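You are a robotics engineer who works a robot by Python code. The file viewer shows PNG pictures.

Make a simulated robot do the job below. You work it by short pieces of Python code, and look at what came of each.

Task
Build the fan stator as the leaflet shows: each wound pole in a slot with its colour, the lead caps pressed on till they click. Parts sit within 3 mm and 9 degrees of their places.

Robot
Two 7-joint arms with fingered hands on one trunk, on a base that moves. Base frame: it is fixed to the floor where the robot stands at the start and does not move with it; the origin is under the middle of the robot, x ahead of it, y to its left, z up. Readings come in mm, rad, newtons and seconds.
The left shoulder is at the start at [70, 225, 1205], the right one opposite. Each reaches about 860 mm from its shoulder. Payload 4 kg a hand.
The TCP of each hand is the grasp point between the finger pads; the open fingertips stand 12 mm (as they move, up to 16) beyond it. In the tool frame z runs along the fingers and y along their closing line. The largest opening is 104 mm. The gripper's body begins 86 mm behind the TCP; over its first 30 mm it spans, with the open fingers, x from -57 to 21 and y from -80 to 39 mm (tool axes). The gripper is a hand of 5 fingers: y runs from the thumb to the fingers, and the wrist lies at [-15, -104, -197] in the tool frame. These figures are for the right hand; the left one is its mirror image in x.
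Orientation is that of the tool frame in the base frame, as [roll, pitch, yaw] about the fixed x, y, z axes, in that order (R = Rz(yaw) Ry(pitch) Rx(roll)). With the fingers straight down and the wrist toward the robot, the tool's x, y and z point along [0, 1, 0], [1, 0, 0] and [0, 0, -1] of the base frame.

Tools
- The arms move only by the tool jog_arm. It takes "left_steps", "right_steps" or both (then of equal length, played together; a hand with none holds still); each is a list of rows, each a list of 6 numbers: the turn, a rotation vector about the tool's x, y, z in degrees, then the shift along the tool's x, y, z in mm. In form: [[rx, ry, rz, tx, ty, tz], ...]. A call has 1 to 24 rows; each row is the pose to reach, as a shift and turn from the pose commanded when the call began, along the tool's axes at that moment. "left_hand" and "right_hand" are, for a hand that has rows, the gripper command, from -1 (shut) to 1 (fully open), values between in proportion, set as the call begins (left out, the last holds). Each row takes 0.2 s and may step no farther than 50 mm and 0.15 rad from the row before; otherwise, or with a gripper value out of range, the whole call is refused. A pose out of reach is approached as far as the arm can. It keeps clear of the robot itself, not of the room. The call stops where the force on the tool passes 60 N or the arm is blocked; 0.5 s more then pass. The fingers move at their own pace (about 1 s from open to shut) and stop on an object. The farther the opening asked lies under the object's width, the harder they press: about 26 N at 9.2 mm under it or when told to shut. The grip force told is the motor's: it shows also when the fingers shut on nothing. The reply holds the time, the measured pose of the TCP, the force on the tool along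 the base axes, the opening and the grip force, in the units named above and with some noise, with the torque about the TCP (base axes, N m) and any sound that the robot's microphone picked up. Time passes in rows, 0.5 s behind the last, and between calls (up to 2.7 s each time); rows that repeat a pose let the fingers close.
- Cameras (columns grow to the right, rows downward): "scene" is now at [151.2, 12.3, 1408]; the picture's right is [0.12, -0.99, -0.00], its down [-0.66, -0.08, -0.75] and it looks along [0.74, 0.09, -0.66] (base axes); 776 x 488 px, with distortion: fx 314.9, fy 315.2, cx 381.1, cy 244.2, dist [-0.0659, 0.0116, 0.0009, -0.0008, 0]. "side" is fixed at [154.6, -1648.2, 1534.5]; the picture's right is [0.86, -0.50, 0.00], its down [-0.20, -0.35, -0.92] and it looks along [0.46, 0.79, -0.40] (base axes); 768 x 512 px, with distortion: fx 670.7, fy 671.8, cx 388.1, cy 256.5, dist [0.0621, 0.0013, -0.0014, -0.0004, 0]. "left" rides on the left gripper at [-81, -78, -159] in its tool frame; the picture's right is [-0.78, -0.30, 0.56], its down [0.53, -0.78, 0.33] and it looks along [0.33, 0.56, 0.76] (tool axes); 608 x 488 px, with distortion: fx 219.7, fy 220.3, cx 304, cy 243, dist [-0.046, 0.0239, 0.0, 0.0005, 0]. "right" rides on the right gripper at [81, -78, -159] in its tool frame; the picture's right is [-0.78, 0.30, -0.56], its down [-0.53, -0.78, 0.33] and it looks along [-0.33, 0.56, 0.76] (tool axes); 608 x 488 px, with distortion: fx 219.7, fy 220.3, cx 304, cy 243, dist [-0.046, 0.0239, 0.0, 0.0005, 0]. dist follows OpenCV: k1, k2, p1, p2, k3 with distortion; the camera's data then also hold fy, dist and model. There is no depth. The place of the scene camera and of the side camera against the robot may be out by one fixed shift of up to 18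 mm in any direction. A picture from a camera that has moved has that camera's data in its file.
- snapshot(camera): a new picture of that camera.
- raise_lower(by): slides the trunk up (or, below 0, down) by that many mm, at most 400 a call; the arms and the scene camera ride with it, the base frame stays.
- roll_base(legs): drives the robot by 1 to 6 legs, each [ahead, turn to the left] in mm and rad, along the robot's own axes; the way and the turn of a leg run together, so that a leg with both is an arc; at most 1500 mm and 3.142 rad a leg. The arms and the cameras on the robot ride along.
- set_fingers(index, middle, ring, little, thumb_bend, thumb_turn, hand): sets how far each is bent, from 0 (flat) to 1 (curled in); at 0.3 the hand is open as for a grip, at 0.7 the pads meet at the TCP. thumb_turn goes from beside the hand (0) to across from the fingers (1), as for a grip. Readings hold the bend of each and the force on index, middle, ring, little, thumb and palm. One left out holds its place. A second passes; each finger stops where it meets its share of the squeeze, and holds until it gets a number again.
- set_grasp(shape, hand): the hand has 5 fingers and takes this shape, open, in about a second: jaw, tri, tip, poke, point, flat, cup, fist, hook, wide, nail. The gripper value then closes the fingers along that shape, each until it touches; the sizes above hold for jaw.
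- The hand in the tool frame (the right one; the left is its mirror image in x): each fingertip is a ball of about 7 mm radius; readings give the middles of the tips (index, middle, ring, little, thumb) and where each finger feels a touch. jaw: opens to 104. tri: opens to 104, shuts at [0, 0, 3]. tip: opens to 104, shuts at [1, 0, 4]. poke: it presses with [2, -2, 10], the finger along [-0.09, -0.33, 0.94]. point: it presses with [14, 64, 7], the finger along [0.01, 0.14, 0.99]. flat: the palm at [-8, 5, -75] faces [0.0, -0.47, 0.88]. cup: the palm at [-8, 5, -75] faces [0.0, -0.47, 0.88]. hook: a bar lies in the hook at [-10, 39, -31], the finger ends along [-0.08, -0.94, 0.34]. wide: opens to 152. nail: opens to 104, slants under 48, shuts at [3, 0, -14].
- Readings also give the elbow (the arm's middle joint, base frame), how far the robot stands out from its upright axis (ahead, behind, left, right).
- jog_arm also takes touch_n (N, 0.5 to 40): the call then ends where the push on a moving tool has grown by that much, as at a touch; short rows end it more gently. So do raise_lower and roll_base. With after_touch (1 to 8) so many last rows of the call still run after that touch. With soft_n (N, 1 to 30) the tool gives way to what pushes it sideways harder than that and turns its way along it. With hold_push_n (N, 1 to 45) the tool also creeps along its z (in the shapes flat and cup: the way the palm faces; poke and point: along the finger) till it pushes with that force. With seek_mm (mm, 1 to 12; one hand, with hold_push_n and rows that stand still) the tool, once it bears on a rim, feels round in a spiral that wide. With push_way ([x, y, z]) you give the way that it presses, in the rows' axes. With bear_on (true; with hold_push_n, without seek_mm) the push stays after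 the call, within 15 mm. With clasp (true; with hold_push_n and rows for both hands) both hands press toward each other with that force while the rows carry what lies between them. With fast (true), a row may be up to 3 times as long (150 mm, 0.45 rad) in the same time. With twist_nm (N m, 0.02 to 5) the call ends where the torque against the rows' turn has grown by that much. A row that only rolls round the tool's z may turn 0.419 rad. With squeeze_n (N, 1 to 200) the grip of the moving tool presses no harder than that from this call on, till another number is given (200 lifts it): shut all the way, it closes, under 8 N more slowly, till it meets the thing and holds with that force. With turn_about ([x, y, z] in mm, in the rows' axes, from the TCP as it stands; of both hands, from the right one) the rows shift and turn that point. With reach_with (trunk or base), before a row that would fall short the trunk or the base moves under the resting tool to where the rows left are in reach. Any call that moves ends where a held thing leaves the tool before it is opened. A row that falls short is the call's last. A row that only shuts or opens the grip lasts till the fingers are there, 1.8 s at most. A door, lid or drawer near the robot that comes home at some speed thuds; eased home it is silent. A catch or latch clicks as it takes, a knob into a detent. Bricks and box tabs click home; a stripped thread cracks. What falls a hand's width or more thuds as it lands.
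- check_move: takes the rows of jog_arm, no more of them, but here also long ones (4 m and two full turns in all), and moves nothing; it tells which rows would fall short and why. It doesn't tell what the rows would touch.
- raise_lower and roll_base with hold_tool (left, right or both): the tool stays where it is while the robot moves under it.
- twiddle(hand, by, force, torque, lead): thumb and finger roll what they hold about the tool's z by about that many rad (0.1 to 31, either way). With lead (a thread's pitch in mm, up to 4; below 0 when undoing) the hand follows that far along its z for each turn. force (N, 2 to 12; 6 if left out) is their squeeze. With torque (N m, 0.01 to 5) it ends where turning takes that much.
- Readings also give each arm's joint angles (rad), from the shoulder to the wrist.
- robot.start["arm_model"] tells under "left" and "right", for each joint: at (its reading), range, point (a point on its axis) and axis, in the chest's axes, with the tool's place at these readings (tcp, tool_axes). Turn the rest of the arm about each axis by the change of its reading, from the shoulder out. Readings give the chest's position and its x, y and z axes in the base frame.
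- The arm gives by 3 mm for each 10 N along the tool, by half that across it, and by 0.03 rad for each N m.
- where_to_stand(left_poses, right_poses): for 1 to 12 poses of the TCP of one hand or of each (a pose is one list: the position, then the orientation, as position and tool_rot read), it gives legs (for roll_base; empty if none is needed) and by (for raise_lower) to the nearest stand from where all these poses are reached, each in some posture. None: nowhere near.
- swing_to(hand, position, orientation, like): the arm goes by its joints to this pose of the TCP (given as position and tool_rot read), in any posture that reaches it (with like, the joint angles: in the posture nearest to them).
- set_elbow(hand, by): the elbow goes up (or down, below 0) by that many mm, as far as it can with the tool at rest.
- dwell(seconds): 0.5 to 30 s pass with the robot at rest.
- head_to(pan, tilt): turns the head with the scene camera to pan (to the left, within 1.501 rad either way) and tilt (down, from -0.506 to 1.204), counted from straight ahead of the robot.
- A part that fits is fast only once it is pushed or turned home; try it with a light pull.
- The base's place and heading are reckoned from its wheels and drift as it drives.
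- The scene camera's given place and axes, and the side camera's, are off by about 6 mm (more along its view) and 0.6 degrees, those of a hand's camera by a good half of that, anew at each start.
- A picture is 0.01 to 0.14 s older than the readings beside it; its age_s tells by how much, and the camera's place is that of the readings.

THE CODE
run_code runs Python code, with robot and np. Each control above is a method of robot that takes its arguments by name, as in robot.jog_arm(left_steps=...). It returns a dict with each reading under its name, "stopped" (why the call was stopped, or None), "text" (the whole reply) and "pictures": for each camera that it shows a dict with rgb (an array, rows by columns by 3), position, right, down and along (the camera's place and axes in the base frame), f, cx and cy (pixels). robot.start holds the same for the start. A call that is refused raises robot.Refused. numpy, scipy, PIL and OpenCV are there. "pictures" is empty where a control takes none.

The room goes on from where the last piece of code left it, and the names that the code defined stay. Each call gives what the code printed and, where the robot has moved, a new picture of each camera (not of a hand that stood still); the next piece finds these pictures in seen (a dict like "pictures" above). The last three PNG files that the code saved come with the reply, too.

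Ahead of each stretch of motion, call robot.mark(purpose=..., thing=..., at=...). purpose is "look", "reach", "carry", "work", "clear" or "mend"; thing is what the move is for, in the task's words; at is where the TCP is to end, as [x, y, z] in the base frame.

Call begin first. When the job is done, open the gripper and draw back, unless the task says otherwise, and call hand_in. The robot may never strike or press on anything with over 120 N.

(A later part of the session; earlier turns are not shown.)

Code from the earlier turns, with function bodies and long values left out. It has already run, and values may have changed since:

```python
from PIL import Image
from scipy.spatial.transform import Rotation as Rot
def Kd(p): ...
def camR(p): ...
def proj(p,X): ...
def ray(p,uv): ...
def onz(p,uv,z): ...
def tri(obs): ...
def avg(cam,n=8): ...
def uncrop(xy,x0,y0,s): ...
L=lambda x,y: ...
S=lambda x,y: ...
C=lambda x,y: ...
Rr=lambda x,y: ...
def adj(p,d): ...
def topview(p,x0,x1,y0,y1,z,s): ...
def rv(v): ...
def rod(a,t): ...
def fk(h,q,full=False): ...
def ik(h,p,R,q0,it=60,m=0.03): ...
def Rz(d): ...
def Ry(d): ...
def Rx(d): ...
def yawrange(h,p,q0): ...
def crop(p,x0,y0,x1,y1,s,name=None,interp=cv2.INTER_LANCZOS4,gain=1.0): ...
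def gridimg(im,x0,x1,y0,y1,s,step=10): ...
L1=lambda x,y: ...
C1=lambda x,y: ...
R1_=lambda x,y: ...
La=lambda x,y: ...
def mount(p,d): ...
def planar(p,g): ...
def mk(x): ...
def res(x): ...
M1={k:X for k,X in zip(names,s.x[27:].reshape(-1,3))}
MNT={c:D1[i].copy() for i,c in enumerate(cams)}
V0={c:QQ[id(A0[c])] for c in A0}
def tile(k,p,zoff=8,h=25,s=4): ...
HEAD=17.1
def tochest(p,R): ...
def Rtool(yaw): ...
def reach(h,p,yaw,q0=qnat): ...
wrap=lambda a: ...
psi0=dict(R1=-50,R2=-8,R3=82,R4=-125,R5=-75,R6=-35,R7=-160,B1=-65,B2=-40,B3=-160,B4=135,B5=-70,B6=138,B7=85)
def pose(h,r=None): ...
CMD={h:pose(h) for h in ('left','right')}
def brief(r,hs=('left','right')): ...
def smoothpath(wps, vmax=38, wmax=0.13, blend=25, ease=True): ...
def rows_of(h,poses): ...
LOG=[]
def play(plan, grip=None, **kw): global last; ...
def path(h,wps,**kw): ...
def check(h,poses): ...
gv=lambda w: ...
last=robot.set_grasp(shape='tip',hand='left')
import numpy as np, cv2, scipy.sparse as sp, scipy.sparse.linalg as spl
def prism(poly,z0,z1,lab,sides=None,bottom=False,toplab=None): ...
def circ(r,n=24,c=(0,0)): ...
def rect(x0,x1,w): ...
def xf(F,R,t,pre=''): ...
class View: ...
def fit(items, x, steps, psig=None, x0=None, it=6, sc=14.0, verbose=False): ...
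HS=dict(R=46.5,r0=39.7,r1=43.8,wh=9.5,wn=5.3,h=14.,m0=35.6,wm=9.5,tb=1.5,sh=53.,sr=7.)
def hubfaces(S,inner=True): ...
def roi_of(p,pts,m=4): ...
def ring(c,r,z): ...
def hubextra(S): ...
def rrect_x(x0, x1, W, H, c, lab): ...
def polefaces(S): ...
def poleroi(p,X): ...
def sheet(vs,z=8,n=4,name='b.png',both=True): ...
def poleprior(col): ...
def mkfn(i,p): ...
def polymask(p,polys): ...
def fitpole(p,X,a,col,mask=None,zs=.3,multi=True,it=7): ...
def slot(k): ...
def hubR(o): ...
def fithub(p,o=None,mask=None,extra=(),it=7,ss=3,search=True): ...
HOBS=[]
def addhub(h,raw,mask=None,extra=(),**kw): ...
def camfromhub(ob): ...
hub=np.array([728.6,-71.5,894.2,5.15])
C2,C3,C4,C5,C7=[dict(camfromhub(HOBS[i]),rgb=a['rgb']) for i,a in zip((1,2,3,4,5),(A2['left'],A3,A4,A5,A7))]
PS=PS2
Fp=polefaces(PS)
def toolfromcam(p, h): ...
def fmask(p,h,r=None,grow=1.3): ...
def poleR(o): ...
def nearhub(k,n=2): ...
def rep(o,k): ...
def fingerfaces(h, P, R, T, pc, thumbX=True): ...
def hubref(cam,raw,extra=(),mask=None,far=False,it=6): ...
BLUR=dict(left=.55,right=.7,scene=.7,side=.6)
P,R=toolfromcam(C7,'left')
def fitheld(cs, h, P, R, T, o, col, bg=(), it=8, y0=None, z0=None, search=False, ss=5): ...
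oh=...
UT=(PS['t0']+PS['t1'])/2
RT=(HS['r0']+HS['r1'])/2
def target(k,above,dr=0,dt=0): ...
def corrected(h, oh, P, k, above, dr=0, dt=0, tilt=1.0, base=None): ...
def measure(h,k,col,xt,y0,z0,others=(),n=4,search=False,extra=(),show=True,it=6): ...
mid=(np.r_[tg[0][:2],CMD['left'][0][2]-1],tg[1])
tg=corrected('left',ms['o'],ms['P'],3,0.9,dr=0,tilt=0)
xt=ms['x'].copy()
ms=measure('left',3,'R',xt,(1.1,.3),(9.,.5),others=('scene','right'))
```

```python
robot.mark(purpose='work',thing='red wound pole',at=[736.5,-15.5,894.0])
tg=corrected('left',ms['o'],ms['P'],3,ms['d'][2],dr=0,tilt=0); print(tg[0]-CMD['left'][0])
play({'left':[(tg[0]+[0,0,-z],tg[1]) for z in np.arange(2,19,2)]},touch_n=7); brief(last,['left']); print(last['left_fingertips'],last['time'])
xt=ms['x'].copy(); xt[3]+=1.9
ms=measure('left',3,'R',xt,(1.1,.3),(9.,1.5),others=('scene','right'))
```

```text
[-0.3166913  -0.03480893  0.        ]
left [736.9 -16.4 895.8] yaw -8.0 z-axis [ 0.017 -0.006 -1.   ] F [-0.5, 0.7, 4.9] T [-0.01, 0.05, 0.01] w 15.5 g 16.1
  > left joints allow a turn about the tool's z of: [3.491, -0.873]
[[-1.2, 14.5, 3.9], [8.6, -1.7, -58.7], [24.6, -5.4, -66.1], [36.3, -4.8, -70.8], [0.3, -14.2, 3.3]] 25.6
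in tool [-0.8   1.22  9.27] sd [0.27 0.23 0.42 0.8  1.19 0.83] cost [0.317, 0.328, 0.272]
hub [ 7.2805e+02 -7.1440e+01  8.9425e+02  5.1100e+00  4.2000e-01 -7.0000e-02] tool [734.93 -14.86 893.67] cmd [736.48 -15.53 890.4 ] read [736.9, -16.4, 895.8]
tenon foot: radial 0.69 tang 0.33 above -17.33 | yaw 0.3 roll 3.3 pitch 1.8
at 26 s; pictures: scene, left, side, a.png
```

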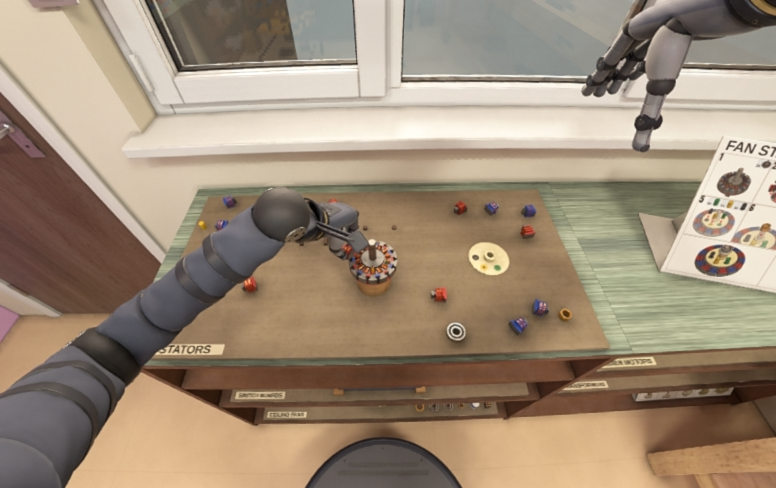

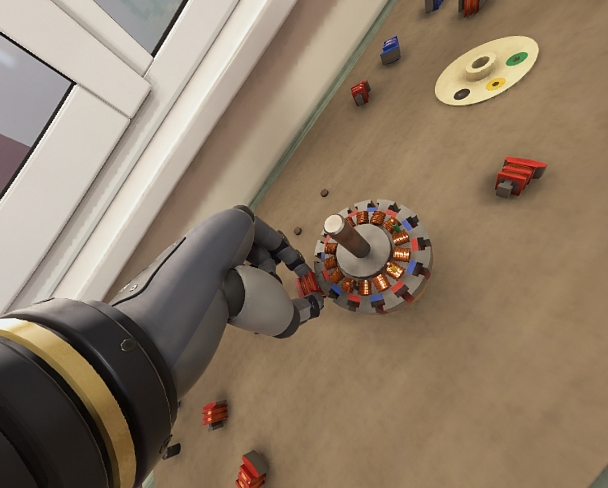

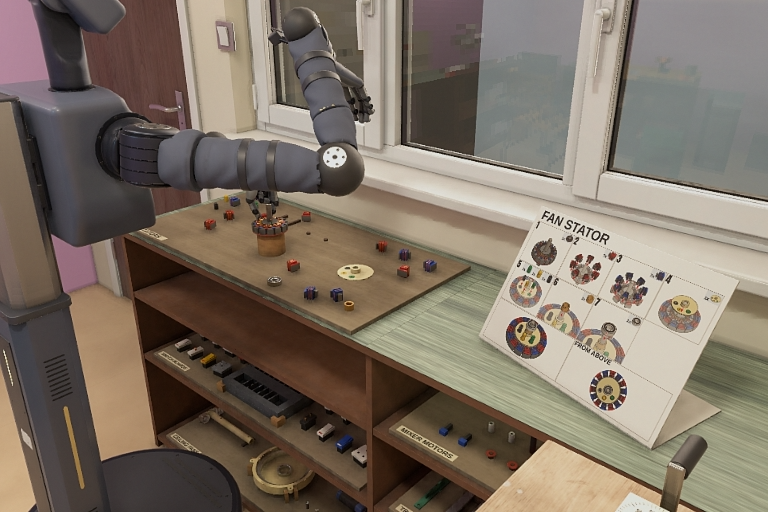

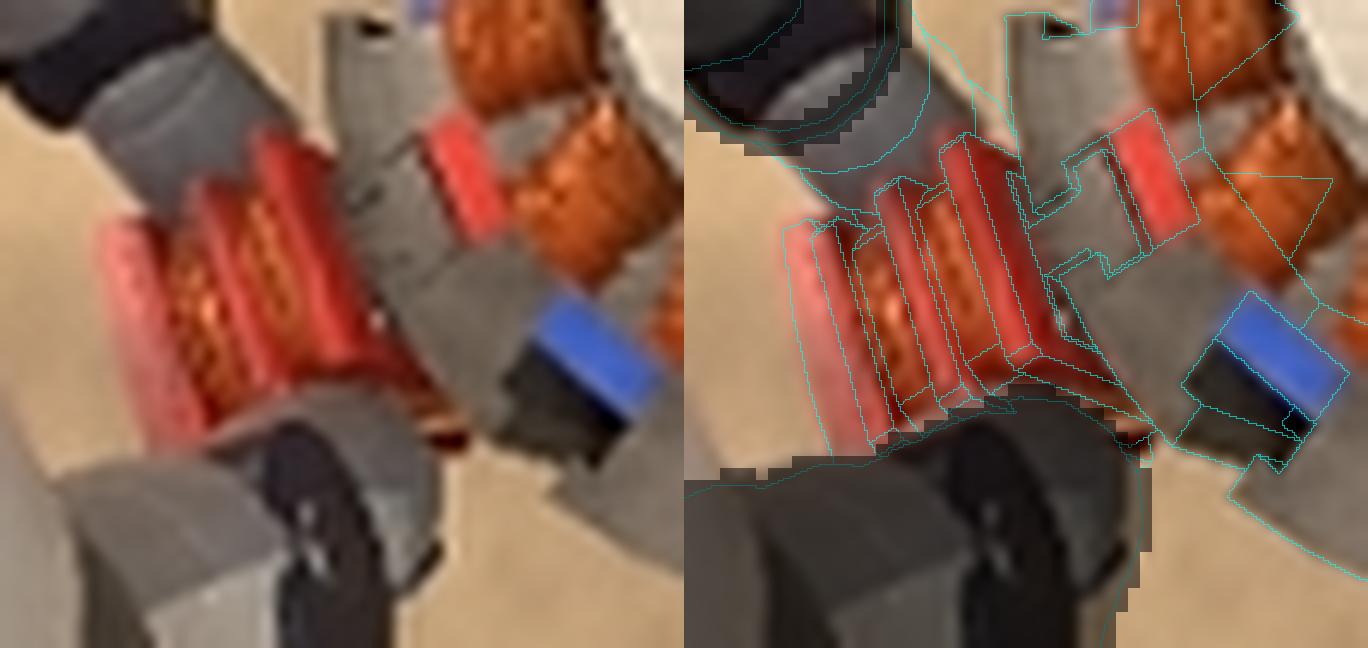

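```python
def play(plan,grip=None,**kw):
    global last
    n=max(len(v) for v in plan.values()); plan={h:list(v)+[v[-1]]*(n-len(v)) for h,v in plan.items()}
    for i in range(0,n,24):
        a=dict(kw); old={h:CMD[h] for h in plan}; off={h:pose(h)[0]-CMD[h][0] for h in plan}
        for h,v in plan.items():
            a[h+'_steps']=rows_of(h,v[i:i+24])
            if grip and h in grip and i==0: a[h+'_hand']=float(grip[h])
        last=robot.jog_arm(**a); LOG.append({k:v for k,v in last.items() if k!='pictures'})
        for h,v in plan.items():
            CMD[h]=v[i:i+24][-1]
            if last['stopped']:
                pm=pose(h)[0]-np.clip(off[h],-2,2); seq=[old[h]]+v[i:i+24]; c=[]
                for (pa,Ra),(pb,Rb) in zip(seq[:-1],seq[1:]):
                    d=pb-pa; t=np.clip((pm-pa)@d/(d@d+1e-9),0,1); c.append((np.linalg.norm(pa+t*d-pm),pa+t*d,Ra@rv(t*Rot.from_matrix(Ra.T@Rb).as_rotvec())))
                CMD[h]=min(c,key=lambda z:z[0])[1:]
            if 'hold_push_n' in kw or 'soft_n' in kw: CMD[h]=pose(h)
        if last['stopped']: break
    return last
def brief(r=None,hs=('left','right')):
    r=r or last
    for h in hs:
        p,R=pose(h,r); yaw=np.degrees(np.arctan2(R[1,1],R[0,1]))
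        print('t',r['time'],h,p,'yaw %.1f'%yaw,'F',r[h+'_contact_force'],'w',r[h+'_width'],'g',r[h+'_grip_force'],'tips',r[h+'_fingertips'][0],r[h+'_fingertips'][4])
    if r['stopped']: print('STOPPED:',r['stopped'][:150])
    for ln in r['text'].split('\n'):
        if not ln.startswith(('left_','right_','time','trunk','robot x','stands','chest','head pan','stopped','left joints','right joints')): print('  >',ln)
PZ=826.0
PO={}
def est(k,p,mask=None,a=None,multi=True):
    X=PO[k][:3] if k in PO else np.r_[M1[k][:2],PZ]
    o,v=fitpole(p,np.r_[X[:2],PZ],(PO[k][3] if k in PO else psi0[k]) if a is None else a,k[0],mask,multi=multi); PO[k]=o; print(k,o.round(1),round(v.cost,3)); return v
vv=[est('R2',C7),est('R1',C2),est('R5',C7),est('R6',C7),est('R4',C5),est('R7',V0['left']),est('B4',C7),est('B3',V0['right'])]
sheet(vv,name='b.png')
PLACED={3:'R'}
CMD['left']=(pose('left')[0]+[0,-1,-2.5],CMD['left'][1])
def release(h,w=30,up=32):
    p,R=CMD[h]; robot.mark(purpose='clear',thing=THING,at=[float(v) for v in p+[0,0,up]])
    play({h:[(p+[0,0,1],R),(p+[0,0,1.5],R),(p+[0,0,5],R),(p+[0,0,up*.55],R),(p+[0,0,up],R)]},{h:gv(w)})
def pyaw(h,typ,psi,near):
    y=psi+(90 if (h=='right')==(typ=='A') else -90); return near+wrap(y-near)
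def turnpath(h,wps,y0,y1,Rl=np.eye(3),**kw):
    # waypoints with the yaw spread over the way
    pts_=[CMD[h][0]]+[np.array(w,float) for w in wps]; d=np.r_[0,np.cumsum([np.linalg.norm((b-a)[:2])+.2*abs((b-a)[2]) for a,b in zip(pts_[:-1],pts_[1:])])]
    Rl0=Rtool(y0).T@CMD[h][1]; w=Rot.from_matrix(Rl0.T@Rl).as_rotvec(); out=[]
    for a,b,d0,d1 in zip(pts_[:-1],pts_[1:],d[:-1],d[1:]):
        n=int(abs(y1-y0)*(d1-d0)/d[-1]/60)+1
        for t in np.arange(1,n+1)/n:
            f=(d0+(d1-d0)*t)/d[-1]; out.append((a+(b-a)*t,Rtool(y0+(y1-y0)*f)@Rl0@rv(w*f)))
    return path(h,out,**kw)
def cyaw(h):
    R=CMD[h][1]; return HEAD+wrap(np.degrees(np.arctan2(R[1,1],R[0,1]))-HEAD+(20 if h=='left' else -20))-(20 if h=='left' else -20)
THING='red wound pole'
release('left'); brief(hs=['left'])
o=PO['R2']; y=pyaw('left','A',o[3],-90); g=np.r_[o[:2],866.]
pl=turnpath('left',[g+[10,-60,55],g],cyaw('left'),y,wmax=.14); print(len(pl),check('left',pl)['text'])
```

```text
R2 [709.5 218.4 826.   -9.1] 0.118
R1 [636.9 171.5 826.1 -48.3] 0.136
R5 [ 728.1 -210.4  826.   -74.1] 0.087
R6 [ 983.7 -215.3  826.1  -39.1] 0.078
R4 [ 904.3   91.2  826.1 -123.9] 0.194
R7 [ 952.4 -380.3  825.9 -150.6] 0.142
B4 [1007.7 -294.8  826.   133.7] 0.106
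B3 [ 873.8  263.6  826.  -151.8] 0.086
t 28.7 left [736.7 -13.  924.9] yaw -8.0 F [-0.6, 0.1, -0.2] w 30.3 g 0.0 tips [-1.1, 22.2, 4.3] [0.7, -21.8, 3.4]
13 every row is in reach
left fingertips at the last pose, as now bent (base frame): [[704.0, 199.0, 862.0], [718.0, 223.0, 914.0], [734.0, 224.0, 922.0], [745.0, 223.0, 928.0], [712.0, 242.0, 863.0]]
at 29 s; pictures: scene, left, side, b.png
```

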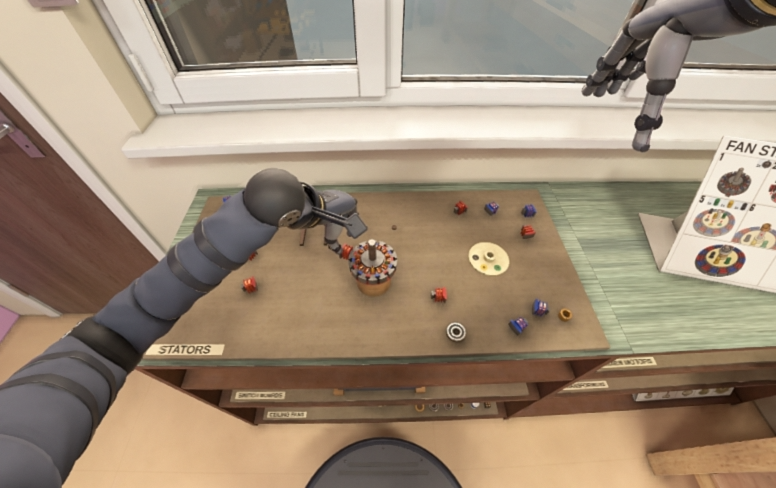

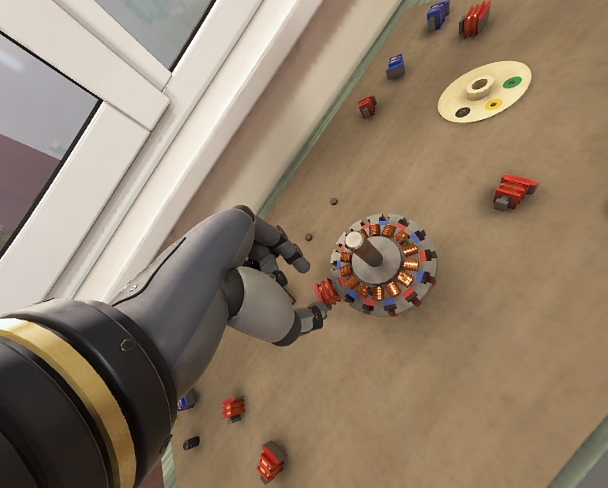

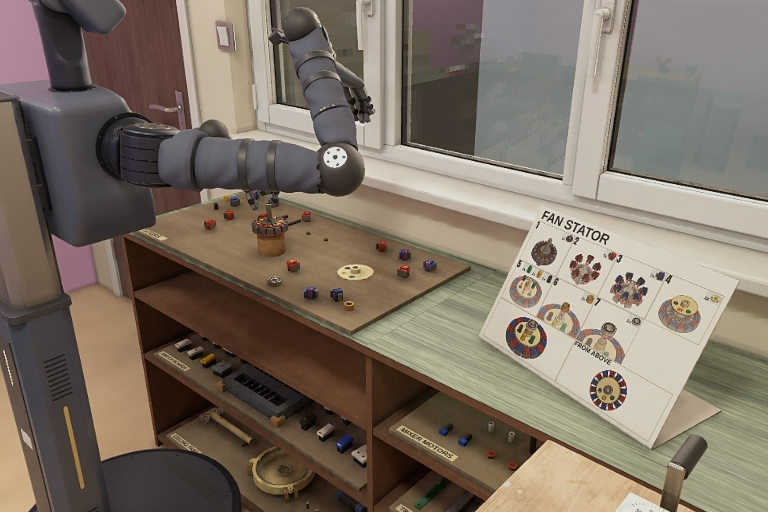

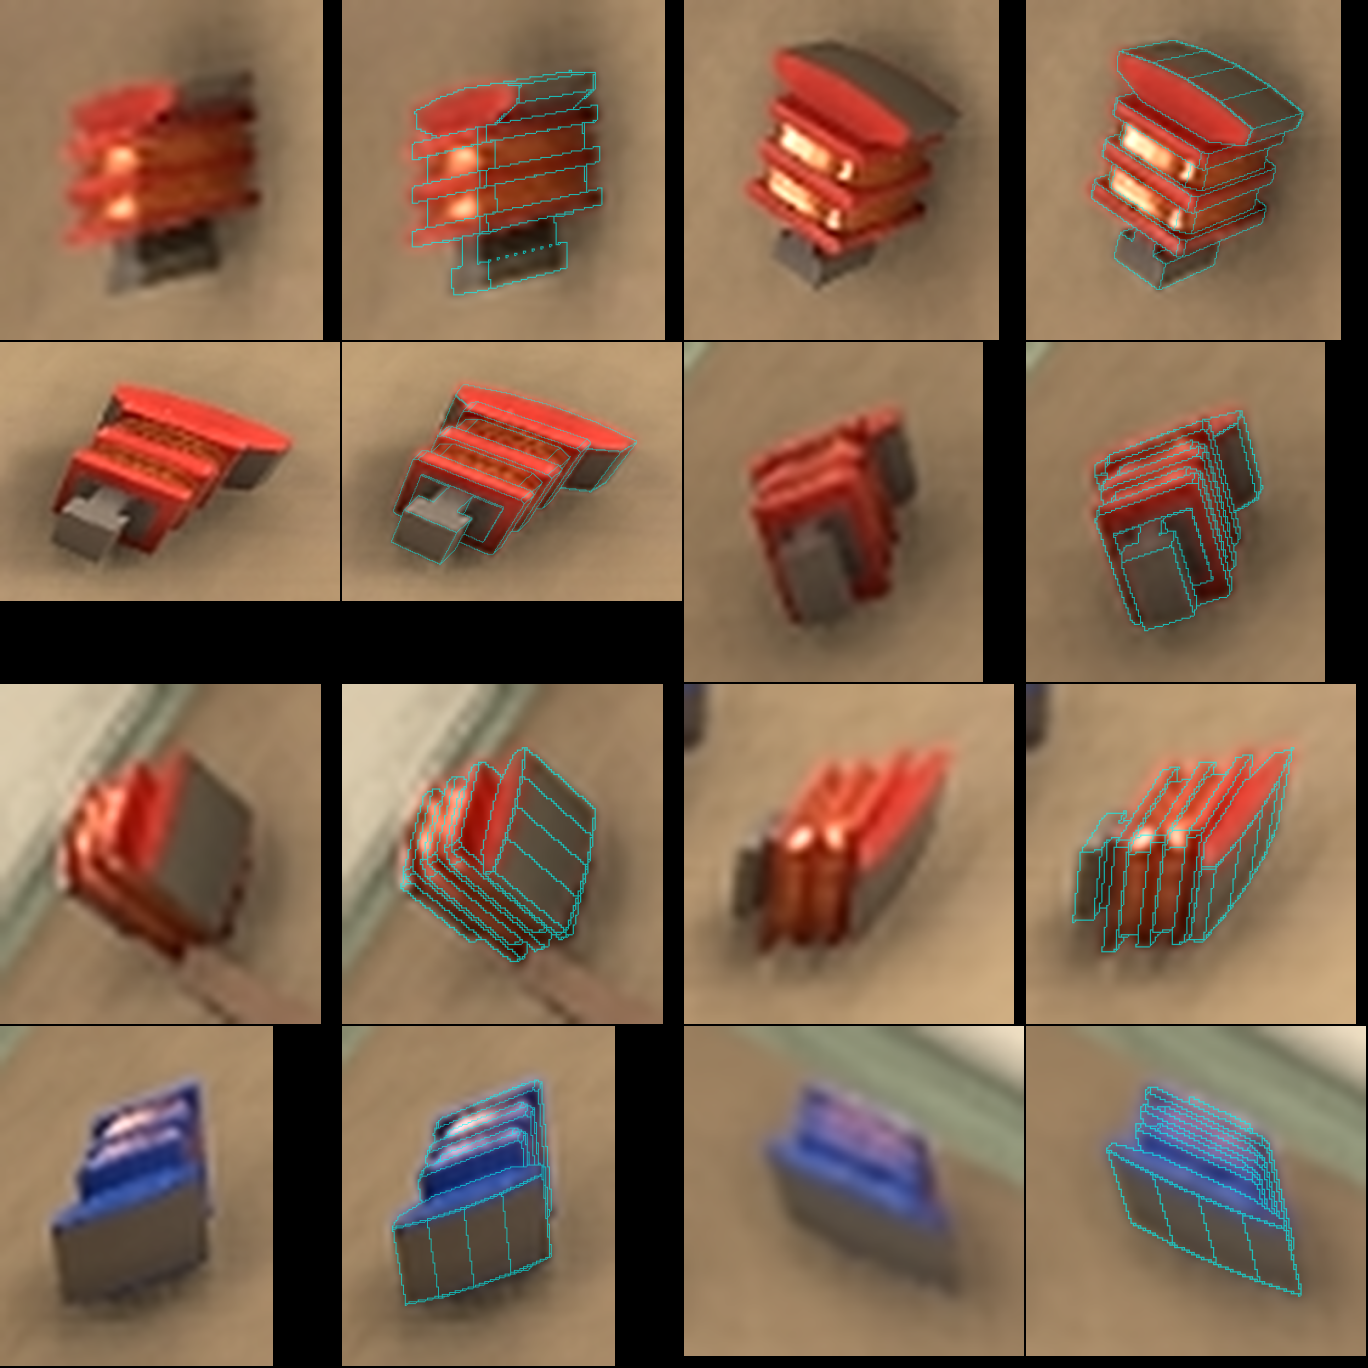

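```python
def placedX(skip=None):
    F=[]
    for k in PLACED:
        if k==skip: continue
        X,R=target(k,-16); F+=xf(prism(rect(-8.3,8.3,20.5),-13.5,13.5,'X','X',toplab='X')+prism(rect(8,15,29),-9,9,'X','X',toplab='X')+prism(rect(-16.3,-8,10.5),0,8.4,'X','X',toplab='X'),R,X)
    return F
def seated(h,k,col,raw=None,show=None):
    raw=raw or avg(h,3); p=mount(raw,MNT[h]); P,R=toolfromcam(p,h); T=last[h+'_fingertips']; old=dict(PLACED); PLACED[k]=col
    C,o,Hm,vh=hubref(h,raw,placedX()+fingerfaces(h,P,R,T,p['position'])); P,R=toolfromcam(C,h)
    HOBS.append(dict(h=h,raw={a:b for a,b in raw.items() if a!='rgb'},p={a:b for a,b in p.items() if a!='rgb'},o=o,H=Hm))
    X,Rt=target(k,-16); ex=fingerfaces(h,P,R,T,C['position'])+nearhub(k)+placedX(k); a=hub[3]+k*360/14
    v=View(C,poleroi(C,X),ss=5,cell=5,blur=BLUR[h]); pr0=poleprior(col); pr=lambda l:(pr0(l) if l[0] in 'gcw' else None)
    fn=lambda x:(xf(Fp,poleR([0,0,0,a+x[3],x[4],x[5]]),X+Rt@x[:3])+ex,camR(C),C['position'])
    x,_=fit([(v,fn,list(range(6)),pr)],np.zeros(6),[.25,.25,.25,1,1,1],[.5,.2,5,2,1,2],it=8,sc=16)
    print('hub',o.round(2),'seated offset rad/tan/up',x[:3].round(2),'ang',x[3:].round(1),'cost %.3f'%v.cost)
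    if show: Image.fromarray(np.hstack(v.show(12,1.5))).save(show)
    return x,C
x,C8=seated('left',3,'R',show='a.png')
robot.mark(purpose='reach',thing=THING,at=[float(g[0]),float(g[1]),837.0])
play({'left':pl},{'left':gv(34)}); brief(hs=['left'])
o=PO['R5']; y=pyaw('right','A',o[3],15); gR=np.r_[o[:2],950.]; q1,ok=reach('right',gR,y); print(q1,ok)
robot.mark(purpose='reach',thing=THING,at=[float(o[0]),float(o[1]),837.0])
try:
    last=robot.swing_to(hand='right',position=gR.tolist(),orientation=Rot.from_matrix(Rtool(y)).as_euler('xyz').tolist(),like=q1.tolist()); CMD['right']=(gR,Rtool(y)); brief(); print(last['right_joint angles'])
except robot.Refused as e: print('REF',e)
```

```text
hub [ 7.2918e+02 -7.2010e+01  8.9492e+02  5.1000e+00  4.7000e-01 -1.0000e-01] seated offset rad/tan/up [ 0.33  0.   -1.22] ang [-0.3  0.   3. ] cost 0.293
t 31.9 left [709.7 220.2 864.8] yaw -98.9 F [-0.4, 0.1, 0.9] w 34.1 g 0.1 tips [-1.6, 23.6, 4.6] [-0.4, -25.1, 2.9]
[ 0.66323155  0.52332536 -0.80791723  2.29503152  0.37926014 -1.89921228
  1.01615371] True
t 37.2 left [709.7 220.5 864.7] yaw -98.8 F [0.7, 0.0, -0.1] w 34.1 g 0.0 tips [-1.6, 23.6, 4.6] [-0.4, -25.1, 2.9]
t 37.2 right [ 729.1 -210.9  950. ] yaw 15.9 F [-0.7, 1.7, -0.5] w 103.5 g 0.0 tips [6.0, 58.5, 3.1] [-0.2, -59.7, 1.8]
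[0.639, 0.506, -0.777, 2.299, 0.36, -1.908, 0.984]
at 37 s; pictures: scene, right, left, side, a.png
```

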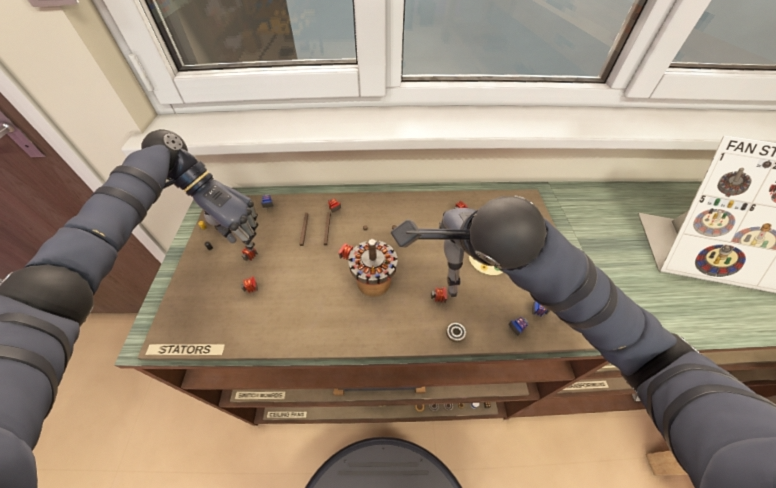

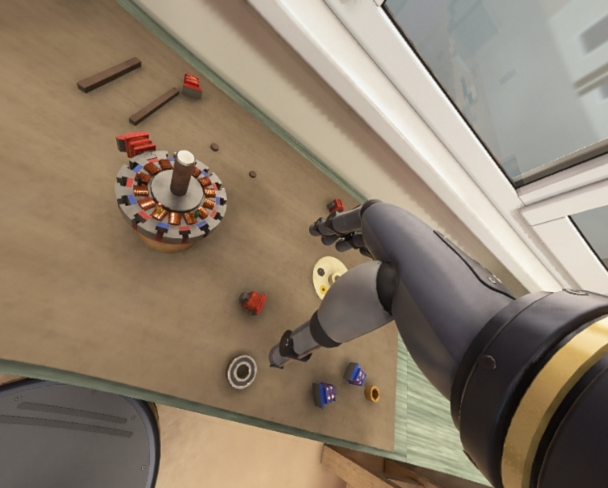

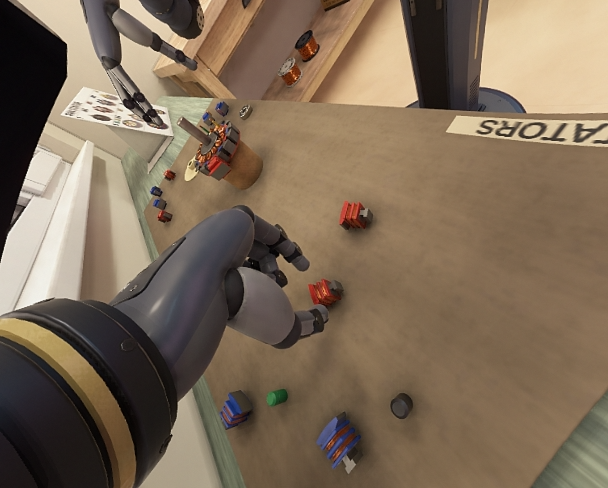

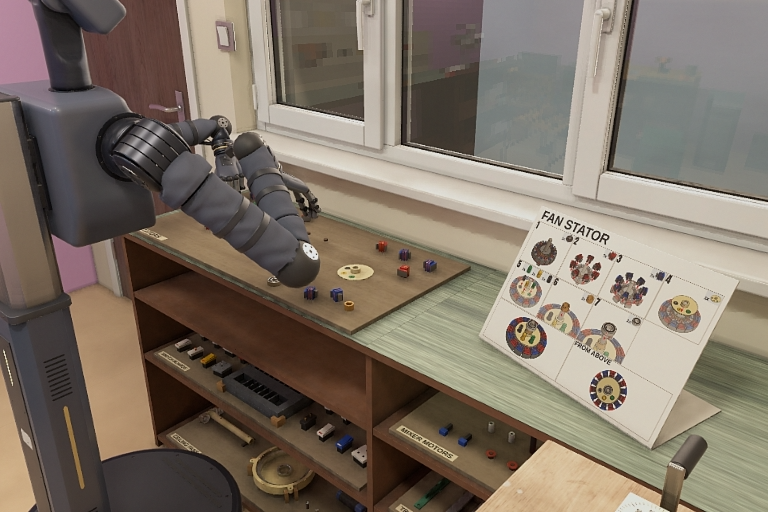

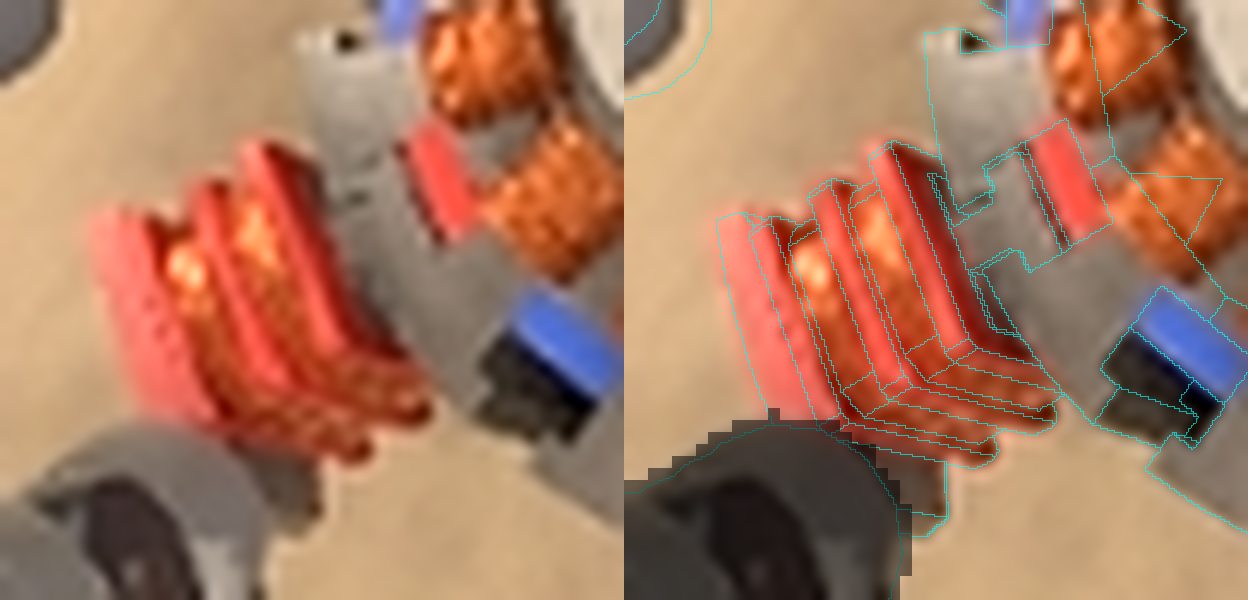

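```python
print('touch check: pole top in tool z',toolfromcam(C3,'left')[0][2]-838.8)
GR={'left':np.array([-1.0,0.8]),'right':np.array([0.5,0.5])}
def look(h,k,show='a.png',n=3):
    raw=avg(h,n); p=mount(raw,MNT[h]); P,R=toolfromcam(p,h); T=last[h+'_fingertips']; o=PO[k]
    v=View(p,poleroi(p,np.r_[o[:2],PZ]),ss=4,cell=5,blur=BLUR[h]); pr0=poleprior(k[0]); pr=lambda l:(pr0(l) if l[0] in 'gcw' else None); ex=fingerfaces(h,P,R,T,p['position'])
    fn=lambda x:(xf(Fp,Rz(x[3]),x[:3])+ex,camR(p),p['position']); o=np.r_[o[:2],PZ,o[3]]; best=[]
    for du in np.arange(-4.5,4.6,1.5):
        for dw in np.arange(-4.5,4.6,1.5):
            q=o+np.r_[du,dw,0,0]; v.solve(v.render(*fn(q)),pr,25); best.append((v.cost,tuple(q)))
    o,Hm=fit([(v,fn,[0,1,2,3],pr)],np.array(min(best)[1]),[.25,.25,.25,1.],[10,10,.8,30],it=8,sc=18)
    print(k,'was',PO[k].round(1),'now',o.round(2),'cost %.3f'%v.cost,'tool',P.round(1)); PO[k]=o
    if show: Image.fromarray(np.hstack(v.show(10,1.4))).save(show)
    return dict(o=o,P=P,R=R,cost=v.cost,p=p,raw=raw)
def grab(h,lk,typ,gz=10.5,lean=0.,sq=16,close=True):
    o=lk['o']; y=pyaw(h,typ,o[3],cyaw(h)); Rl=Ry(lean); Rd=Rtool(y)@Rl
    # the pinch line lies at tool z 3.5; the pole's middle is gz-3.5 straight under it
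    Pd=o[:3]+[0,0,gz-3.5]-Rd@np.r_[GR[h],3.5]; tg=(CMD[h][0]+Pd-lk['P'],Rd)
    robot.mark(purpose='reach',thing=THING,at=[float(v) for v in tg[0]])
    p0=CMD[h][0]; dz=p0[2]-tg[0][2]
    play({h:[(tg[0]+[0,0,dz*.72],Rd),(tg[0]+[0,0,dz*.4],Rd),(tg[0]+[0,0,dz*.12],Rd),tg]}); 
    if np.linalg.norm(last[h+'_contact_force'])>4: brief(hs=[h]); print('CONTACT'); return None
    raw=avg(h,2); p=mount(raw,MNT[h]); P,R=toolfromcam(p,h); ex=fingerfaces(h,P,R,last[h+'_fingertips'],p['position']); pr0=poleprior(lk.get('col',COL)); pr=lambda l:(pr0(l) if l[0] in 'gcw' else None)
    v=View(p,poleroi(p,o[:3]),ss=4,cell=5,blur=BLUR[h]); fn=lambda x:(xf(Fp,Rz(x[3]),x[:3])+ex,camR(p),p['position'])
    o2,_=fit([(v,fn,[0,1,2,3],pr)],o,[.25,.25,.25,1.],[10,10,.8,30],it=6,sc=18); rel=R.T@(o2[:3]-P); want=np.r_[GR[h],3.5]+Rd.T@np.array([0,0,-(gz-3.5)])
    print('before closing, pole in tool',rel.round(2),'wanted',want.round(2),'cost %.3f'%v.cost)
    if not close or np.abs(rel-want).max()>3 or v.cost>.3: Image.fromarray(np.hstack(v.show(10,1.4))).save('a.png'); print('NOT CLOSED'); return None
    play({h:[tg]},{h:-1},squeeze_n=sq); brief(hs=[h])
    return dict(rel=rel,psi=o2[3],R=R,y=y,lean=lean)
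COL='R'
lk=look('left','R2')
gb=grab('left',lk,'A') if lk['cost']<.25 else None
crop(avg('left',2),260,240,350,330,10,'b.png',gain=1.3);
```

```text
touch check: pole top in tool z 9.503968816087763
R2 was [709.5 218.4 826.   -9.1] now [709.78 218.72 825.73  -9.18] cost 0.146 tool [707.7 221.6 864.2]
before closing, pole in tool [-0.41 -0.02 11.36] wanted [-1.   0.8 10.5] cost 0.157
t 39.6 left [711.2 217.1 838.6] yaw -98.8 F [0.7, -1.0, -0.7] w 14.7 g 15.9 tips [-1.8, 11.7, 4.0] [-0.2, -16.0, 3.7]
at 40 s; pictures: scene, left, side, a.png, b.png
```

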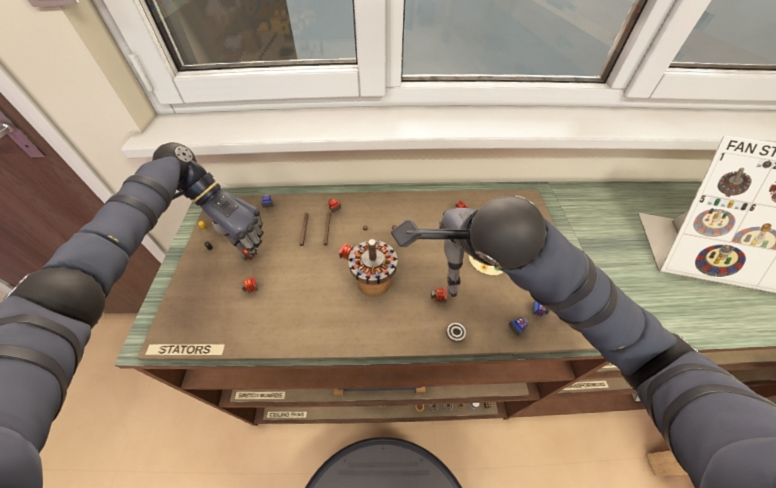

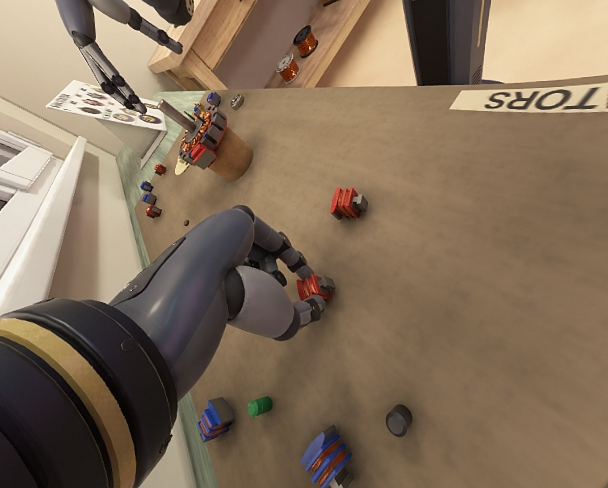

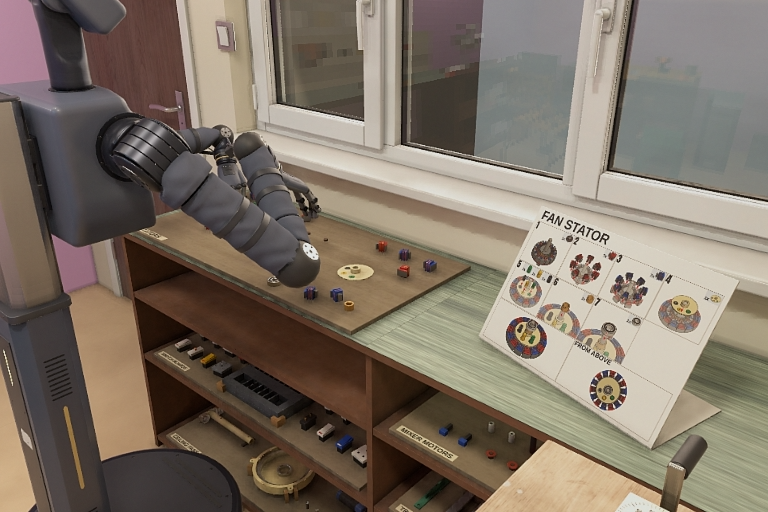

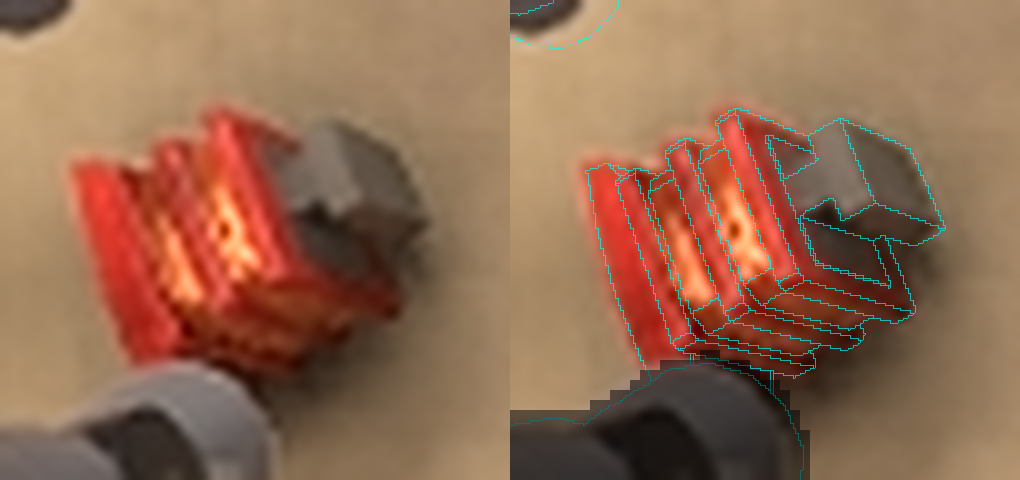

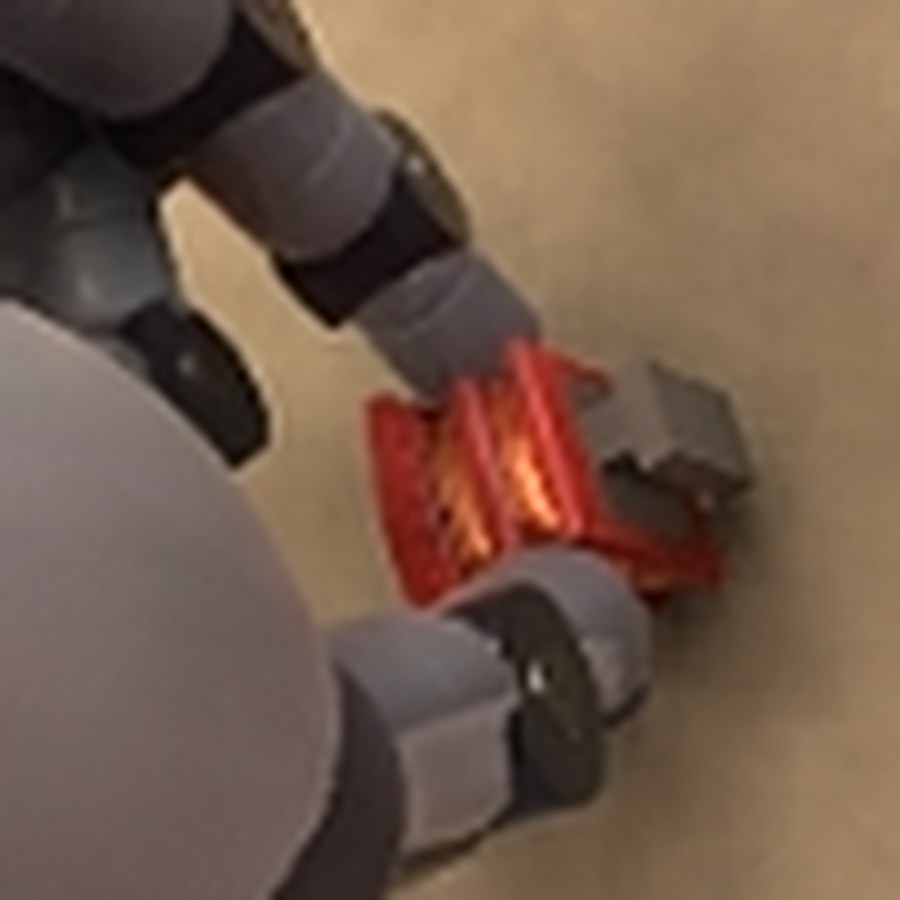

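```python
YOFF={'left':.55,'right':0.}
def tipmid(h): T=last[h+'_fingertips']; return (T[0][1]+T[4][1])/2
def handdx(h): T=last[h+'_fingertips']; return np.degrees(np.arctan2(T[4][0]-T[0][0],28.5))
def carry(h,gb,k,typ,via=(),above=7.5,zt=938.,ynear=None):
    a=hub[3]+k*360/14; y=pyaw(h,typ,a+(1.5 if h=='left' else -1.5),HEAD+(-20 if h=='left' else 20) if ynear is None else ynear); Rl=Ry(gb['lean']); Rd=Rtool(y)@Rl
    X,_=target(k,above,dr=.4); rel=gb['rel'].copy(); rel[1]=tipmid(h)+YOFF[h]; Pd=X-Rd@rel+OFFS[h]
    robot.mark(purpose='carry',thing=THING,at=[float(v) for v in Pd-[0,0,16+above]])
    p0=CMD[h][0]; wps=[p0+[0,0,42]]+[np.array(v,float) for v in via]; prev=wps[-1]; d=prev[:2]-Pd[:2]; d/=np.linalg.norm(d)
    wps+=[np.r_[Pd[:2]+d*min(55,np.linalg.norm(prev[:2]-Pd[:2])*.45),max(zt,Pd[2]+16)],Pd+[0,0,13],Pd]
    pl=turnpath(h,wps,cyaw(h),y,Rl,vmax=32,wmax=.135,blend=14); t=check(h,pl)['text']
    if not t.startswith('every row'): print(t); return None
    play({h:pl}); brief(hs=[h])
    return np.r_[rel,a,0,0]
OFFS={'left':np.array([1.,-1.5,2.5]),'right':np.zeros(3)}
def meas(h,k,xt,gb,others=(),search=False,zs=.9,**kw):
    return measure(h,k,COL,xt,(tipmid(h)+YOFF[h],.35),(gb['rel'][2]-.4,zs),others=others,search=search,extra=placedX(),**kw)
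xt=carry('left',gb,1,'A')
ms=meas('left',1,xt,gb,others=('right',),search=True)
sheet(ms['vv']+[ms['vh']],name='b.png')
```

```text
t 42.5 left [776.3 -43.2 922.9] yaw -57.5 F [0.3, -0.3, -0.4] w 13.0 g 16.1 tips [-5.7, 12.5, 4.0] [-4.6, -16.4, 3.2]
in tool [-5.   -1.51 10.61] sd [0.15 0.09 0.21 0.53 0.5  0.54] cost [0.322, 0.27]
hub [ 7.2942e+02 -7.1050e+01  8.9485e+02  5.1600e+00 -2.0000e-02 -3.2000e-01] tool [775.22 -41.2  922.43] cmd [778.49 -45.63 923.56] read [776.3, -43.2, 922.9]
tenon foot: radial -5.24 tang 3.59 above 10.68 | yaw 0.1 roll 0.8 pitch 4.2
at 43 s; pictures: scene, left, side, a.png, b.png
```

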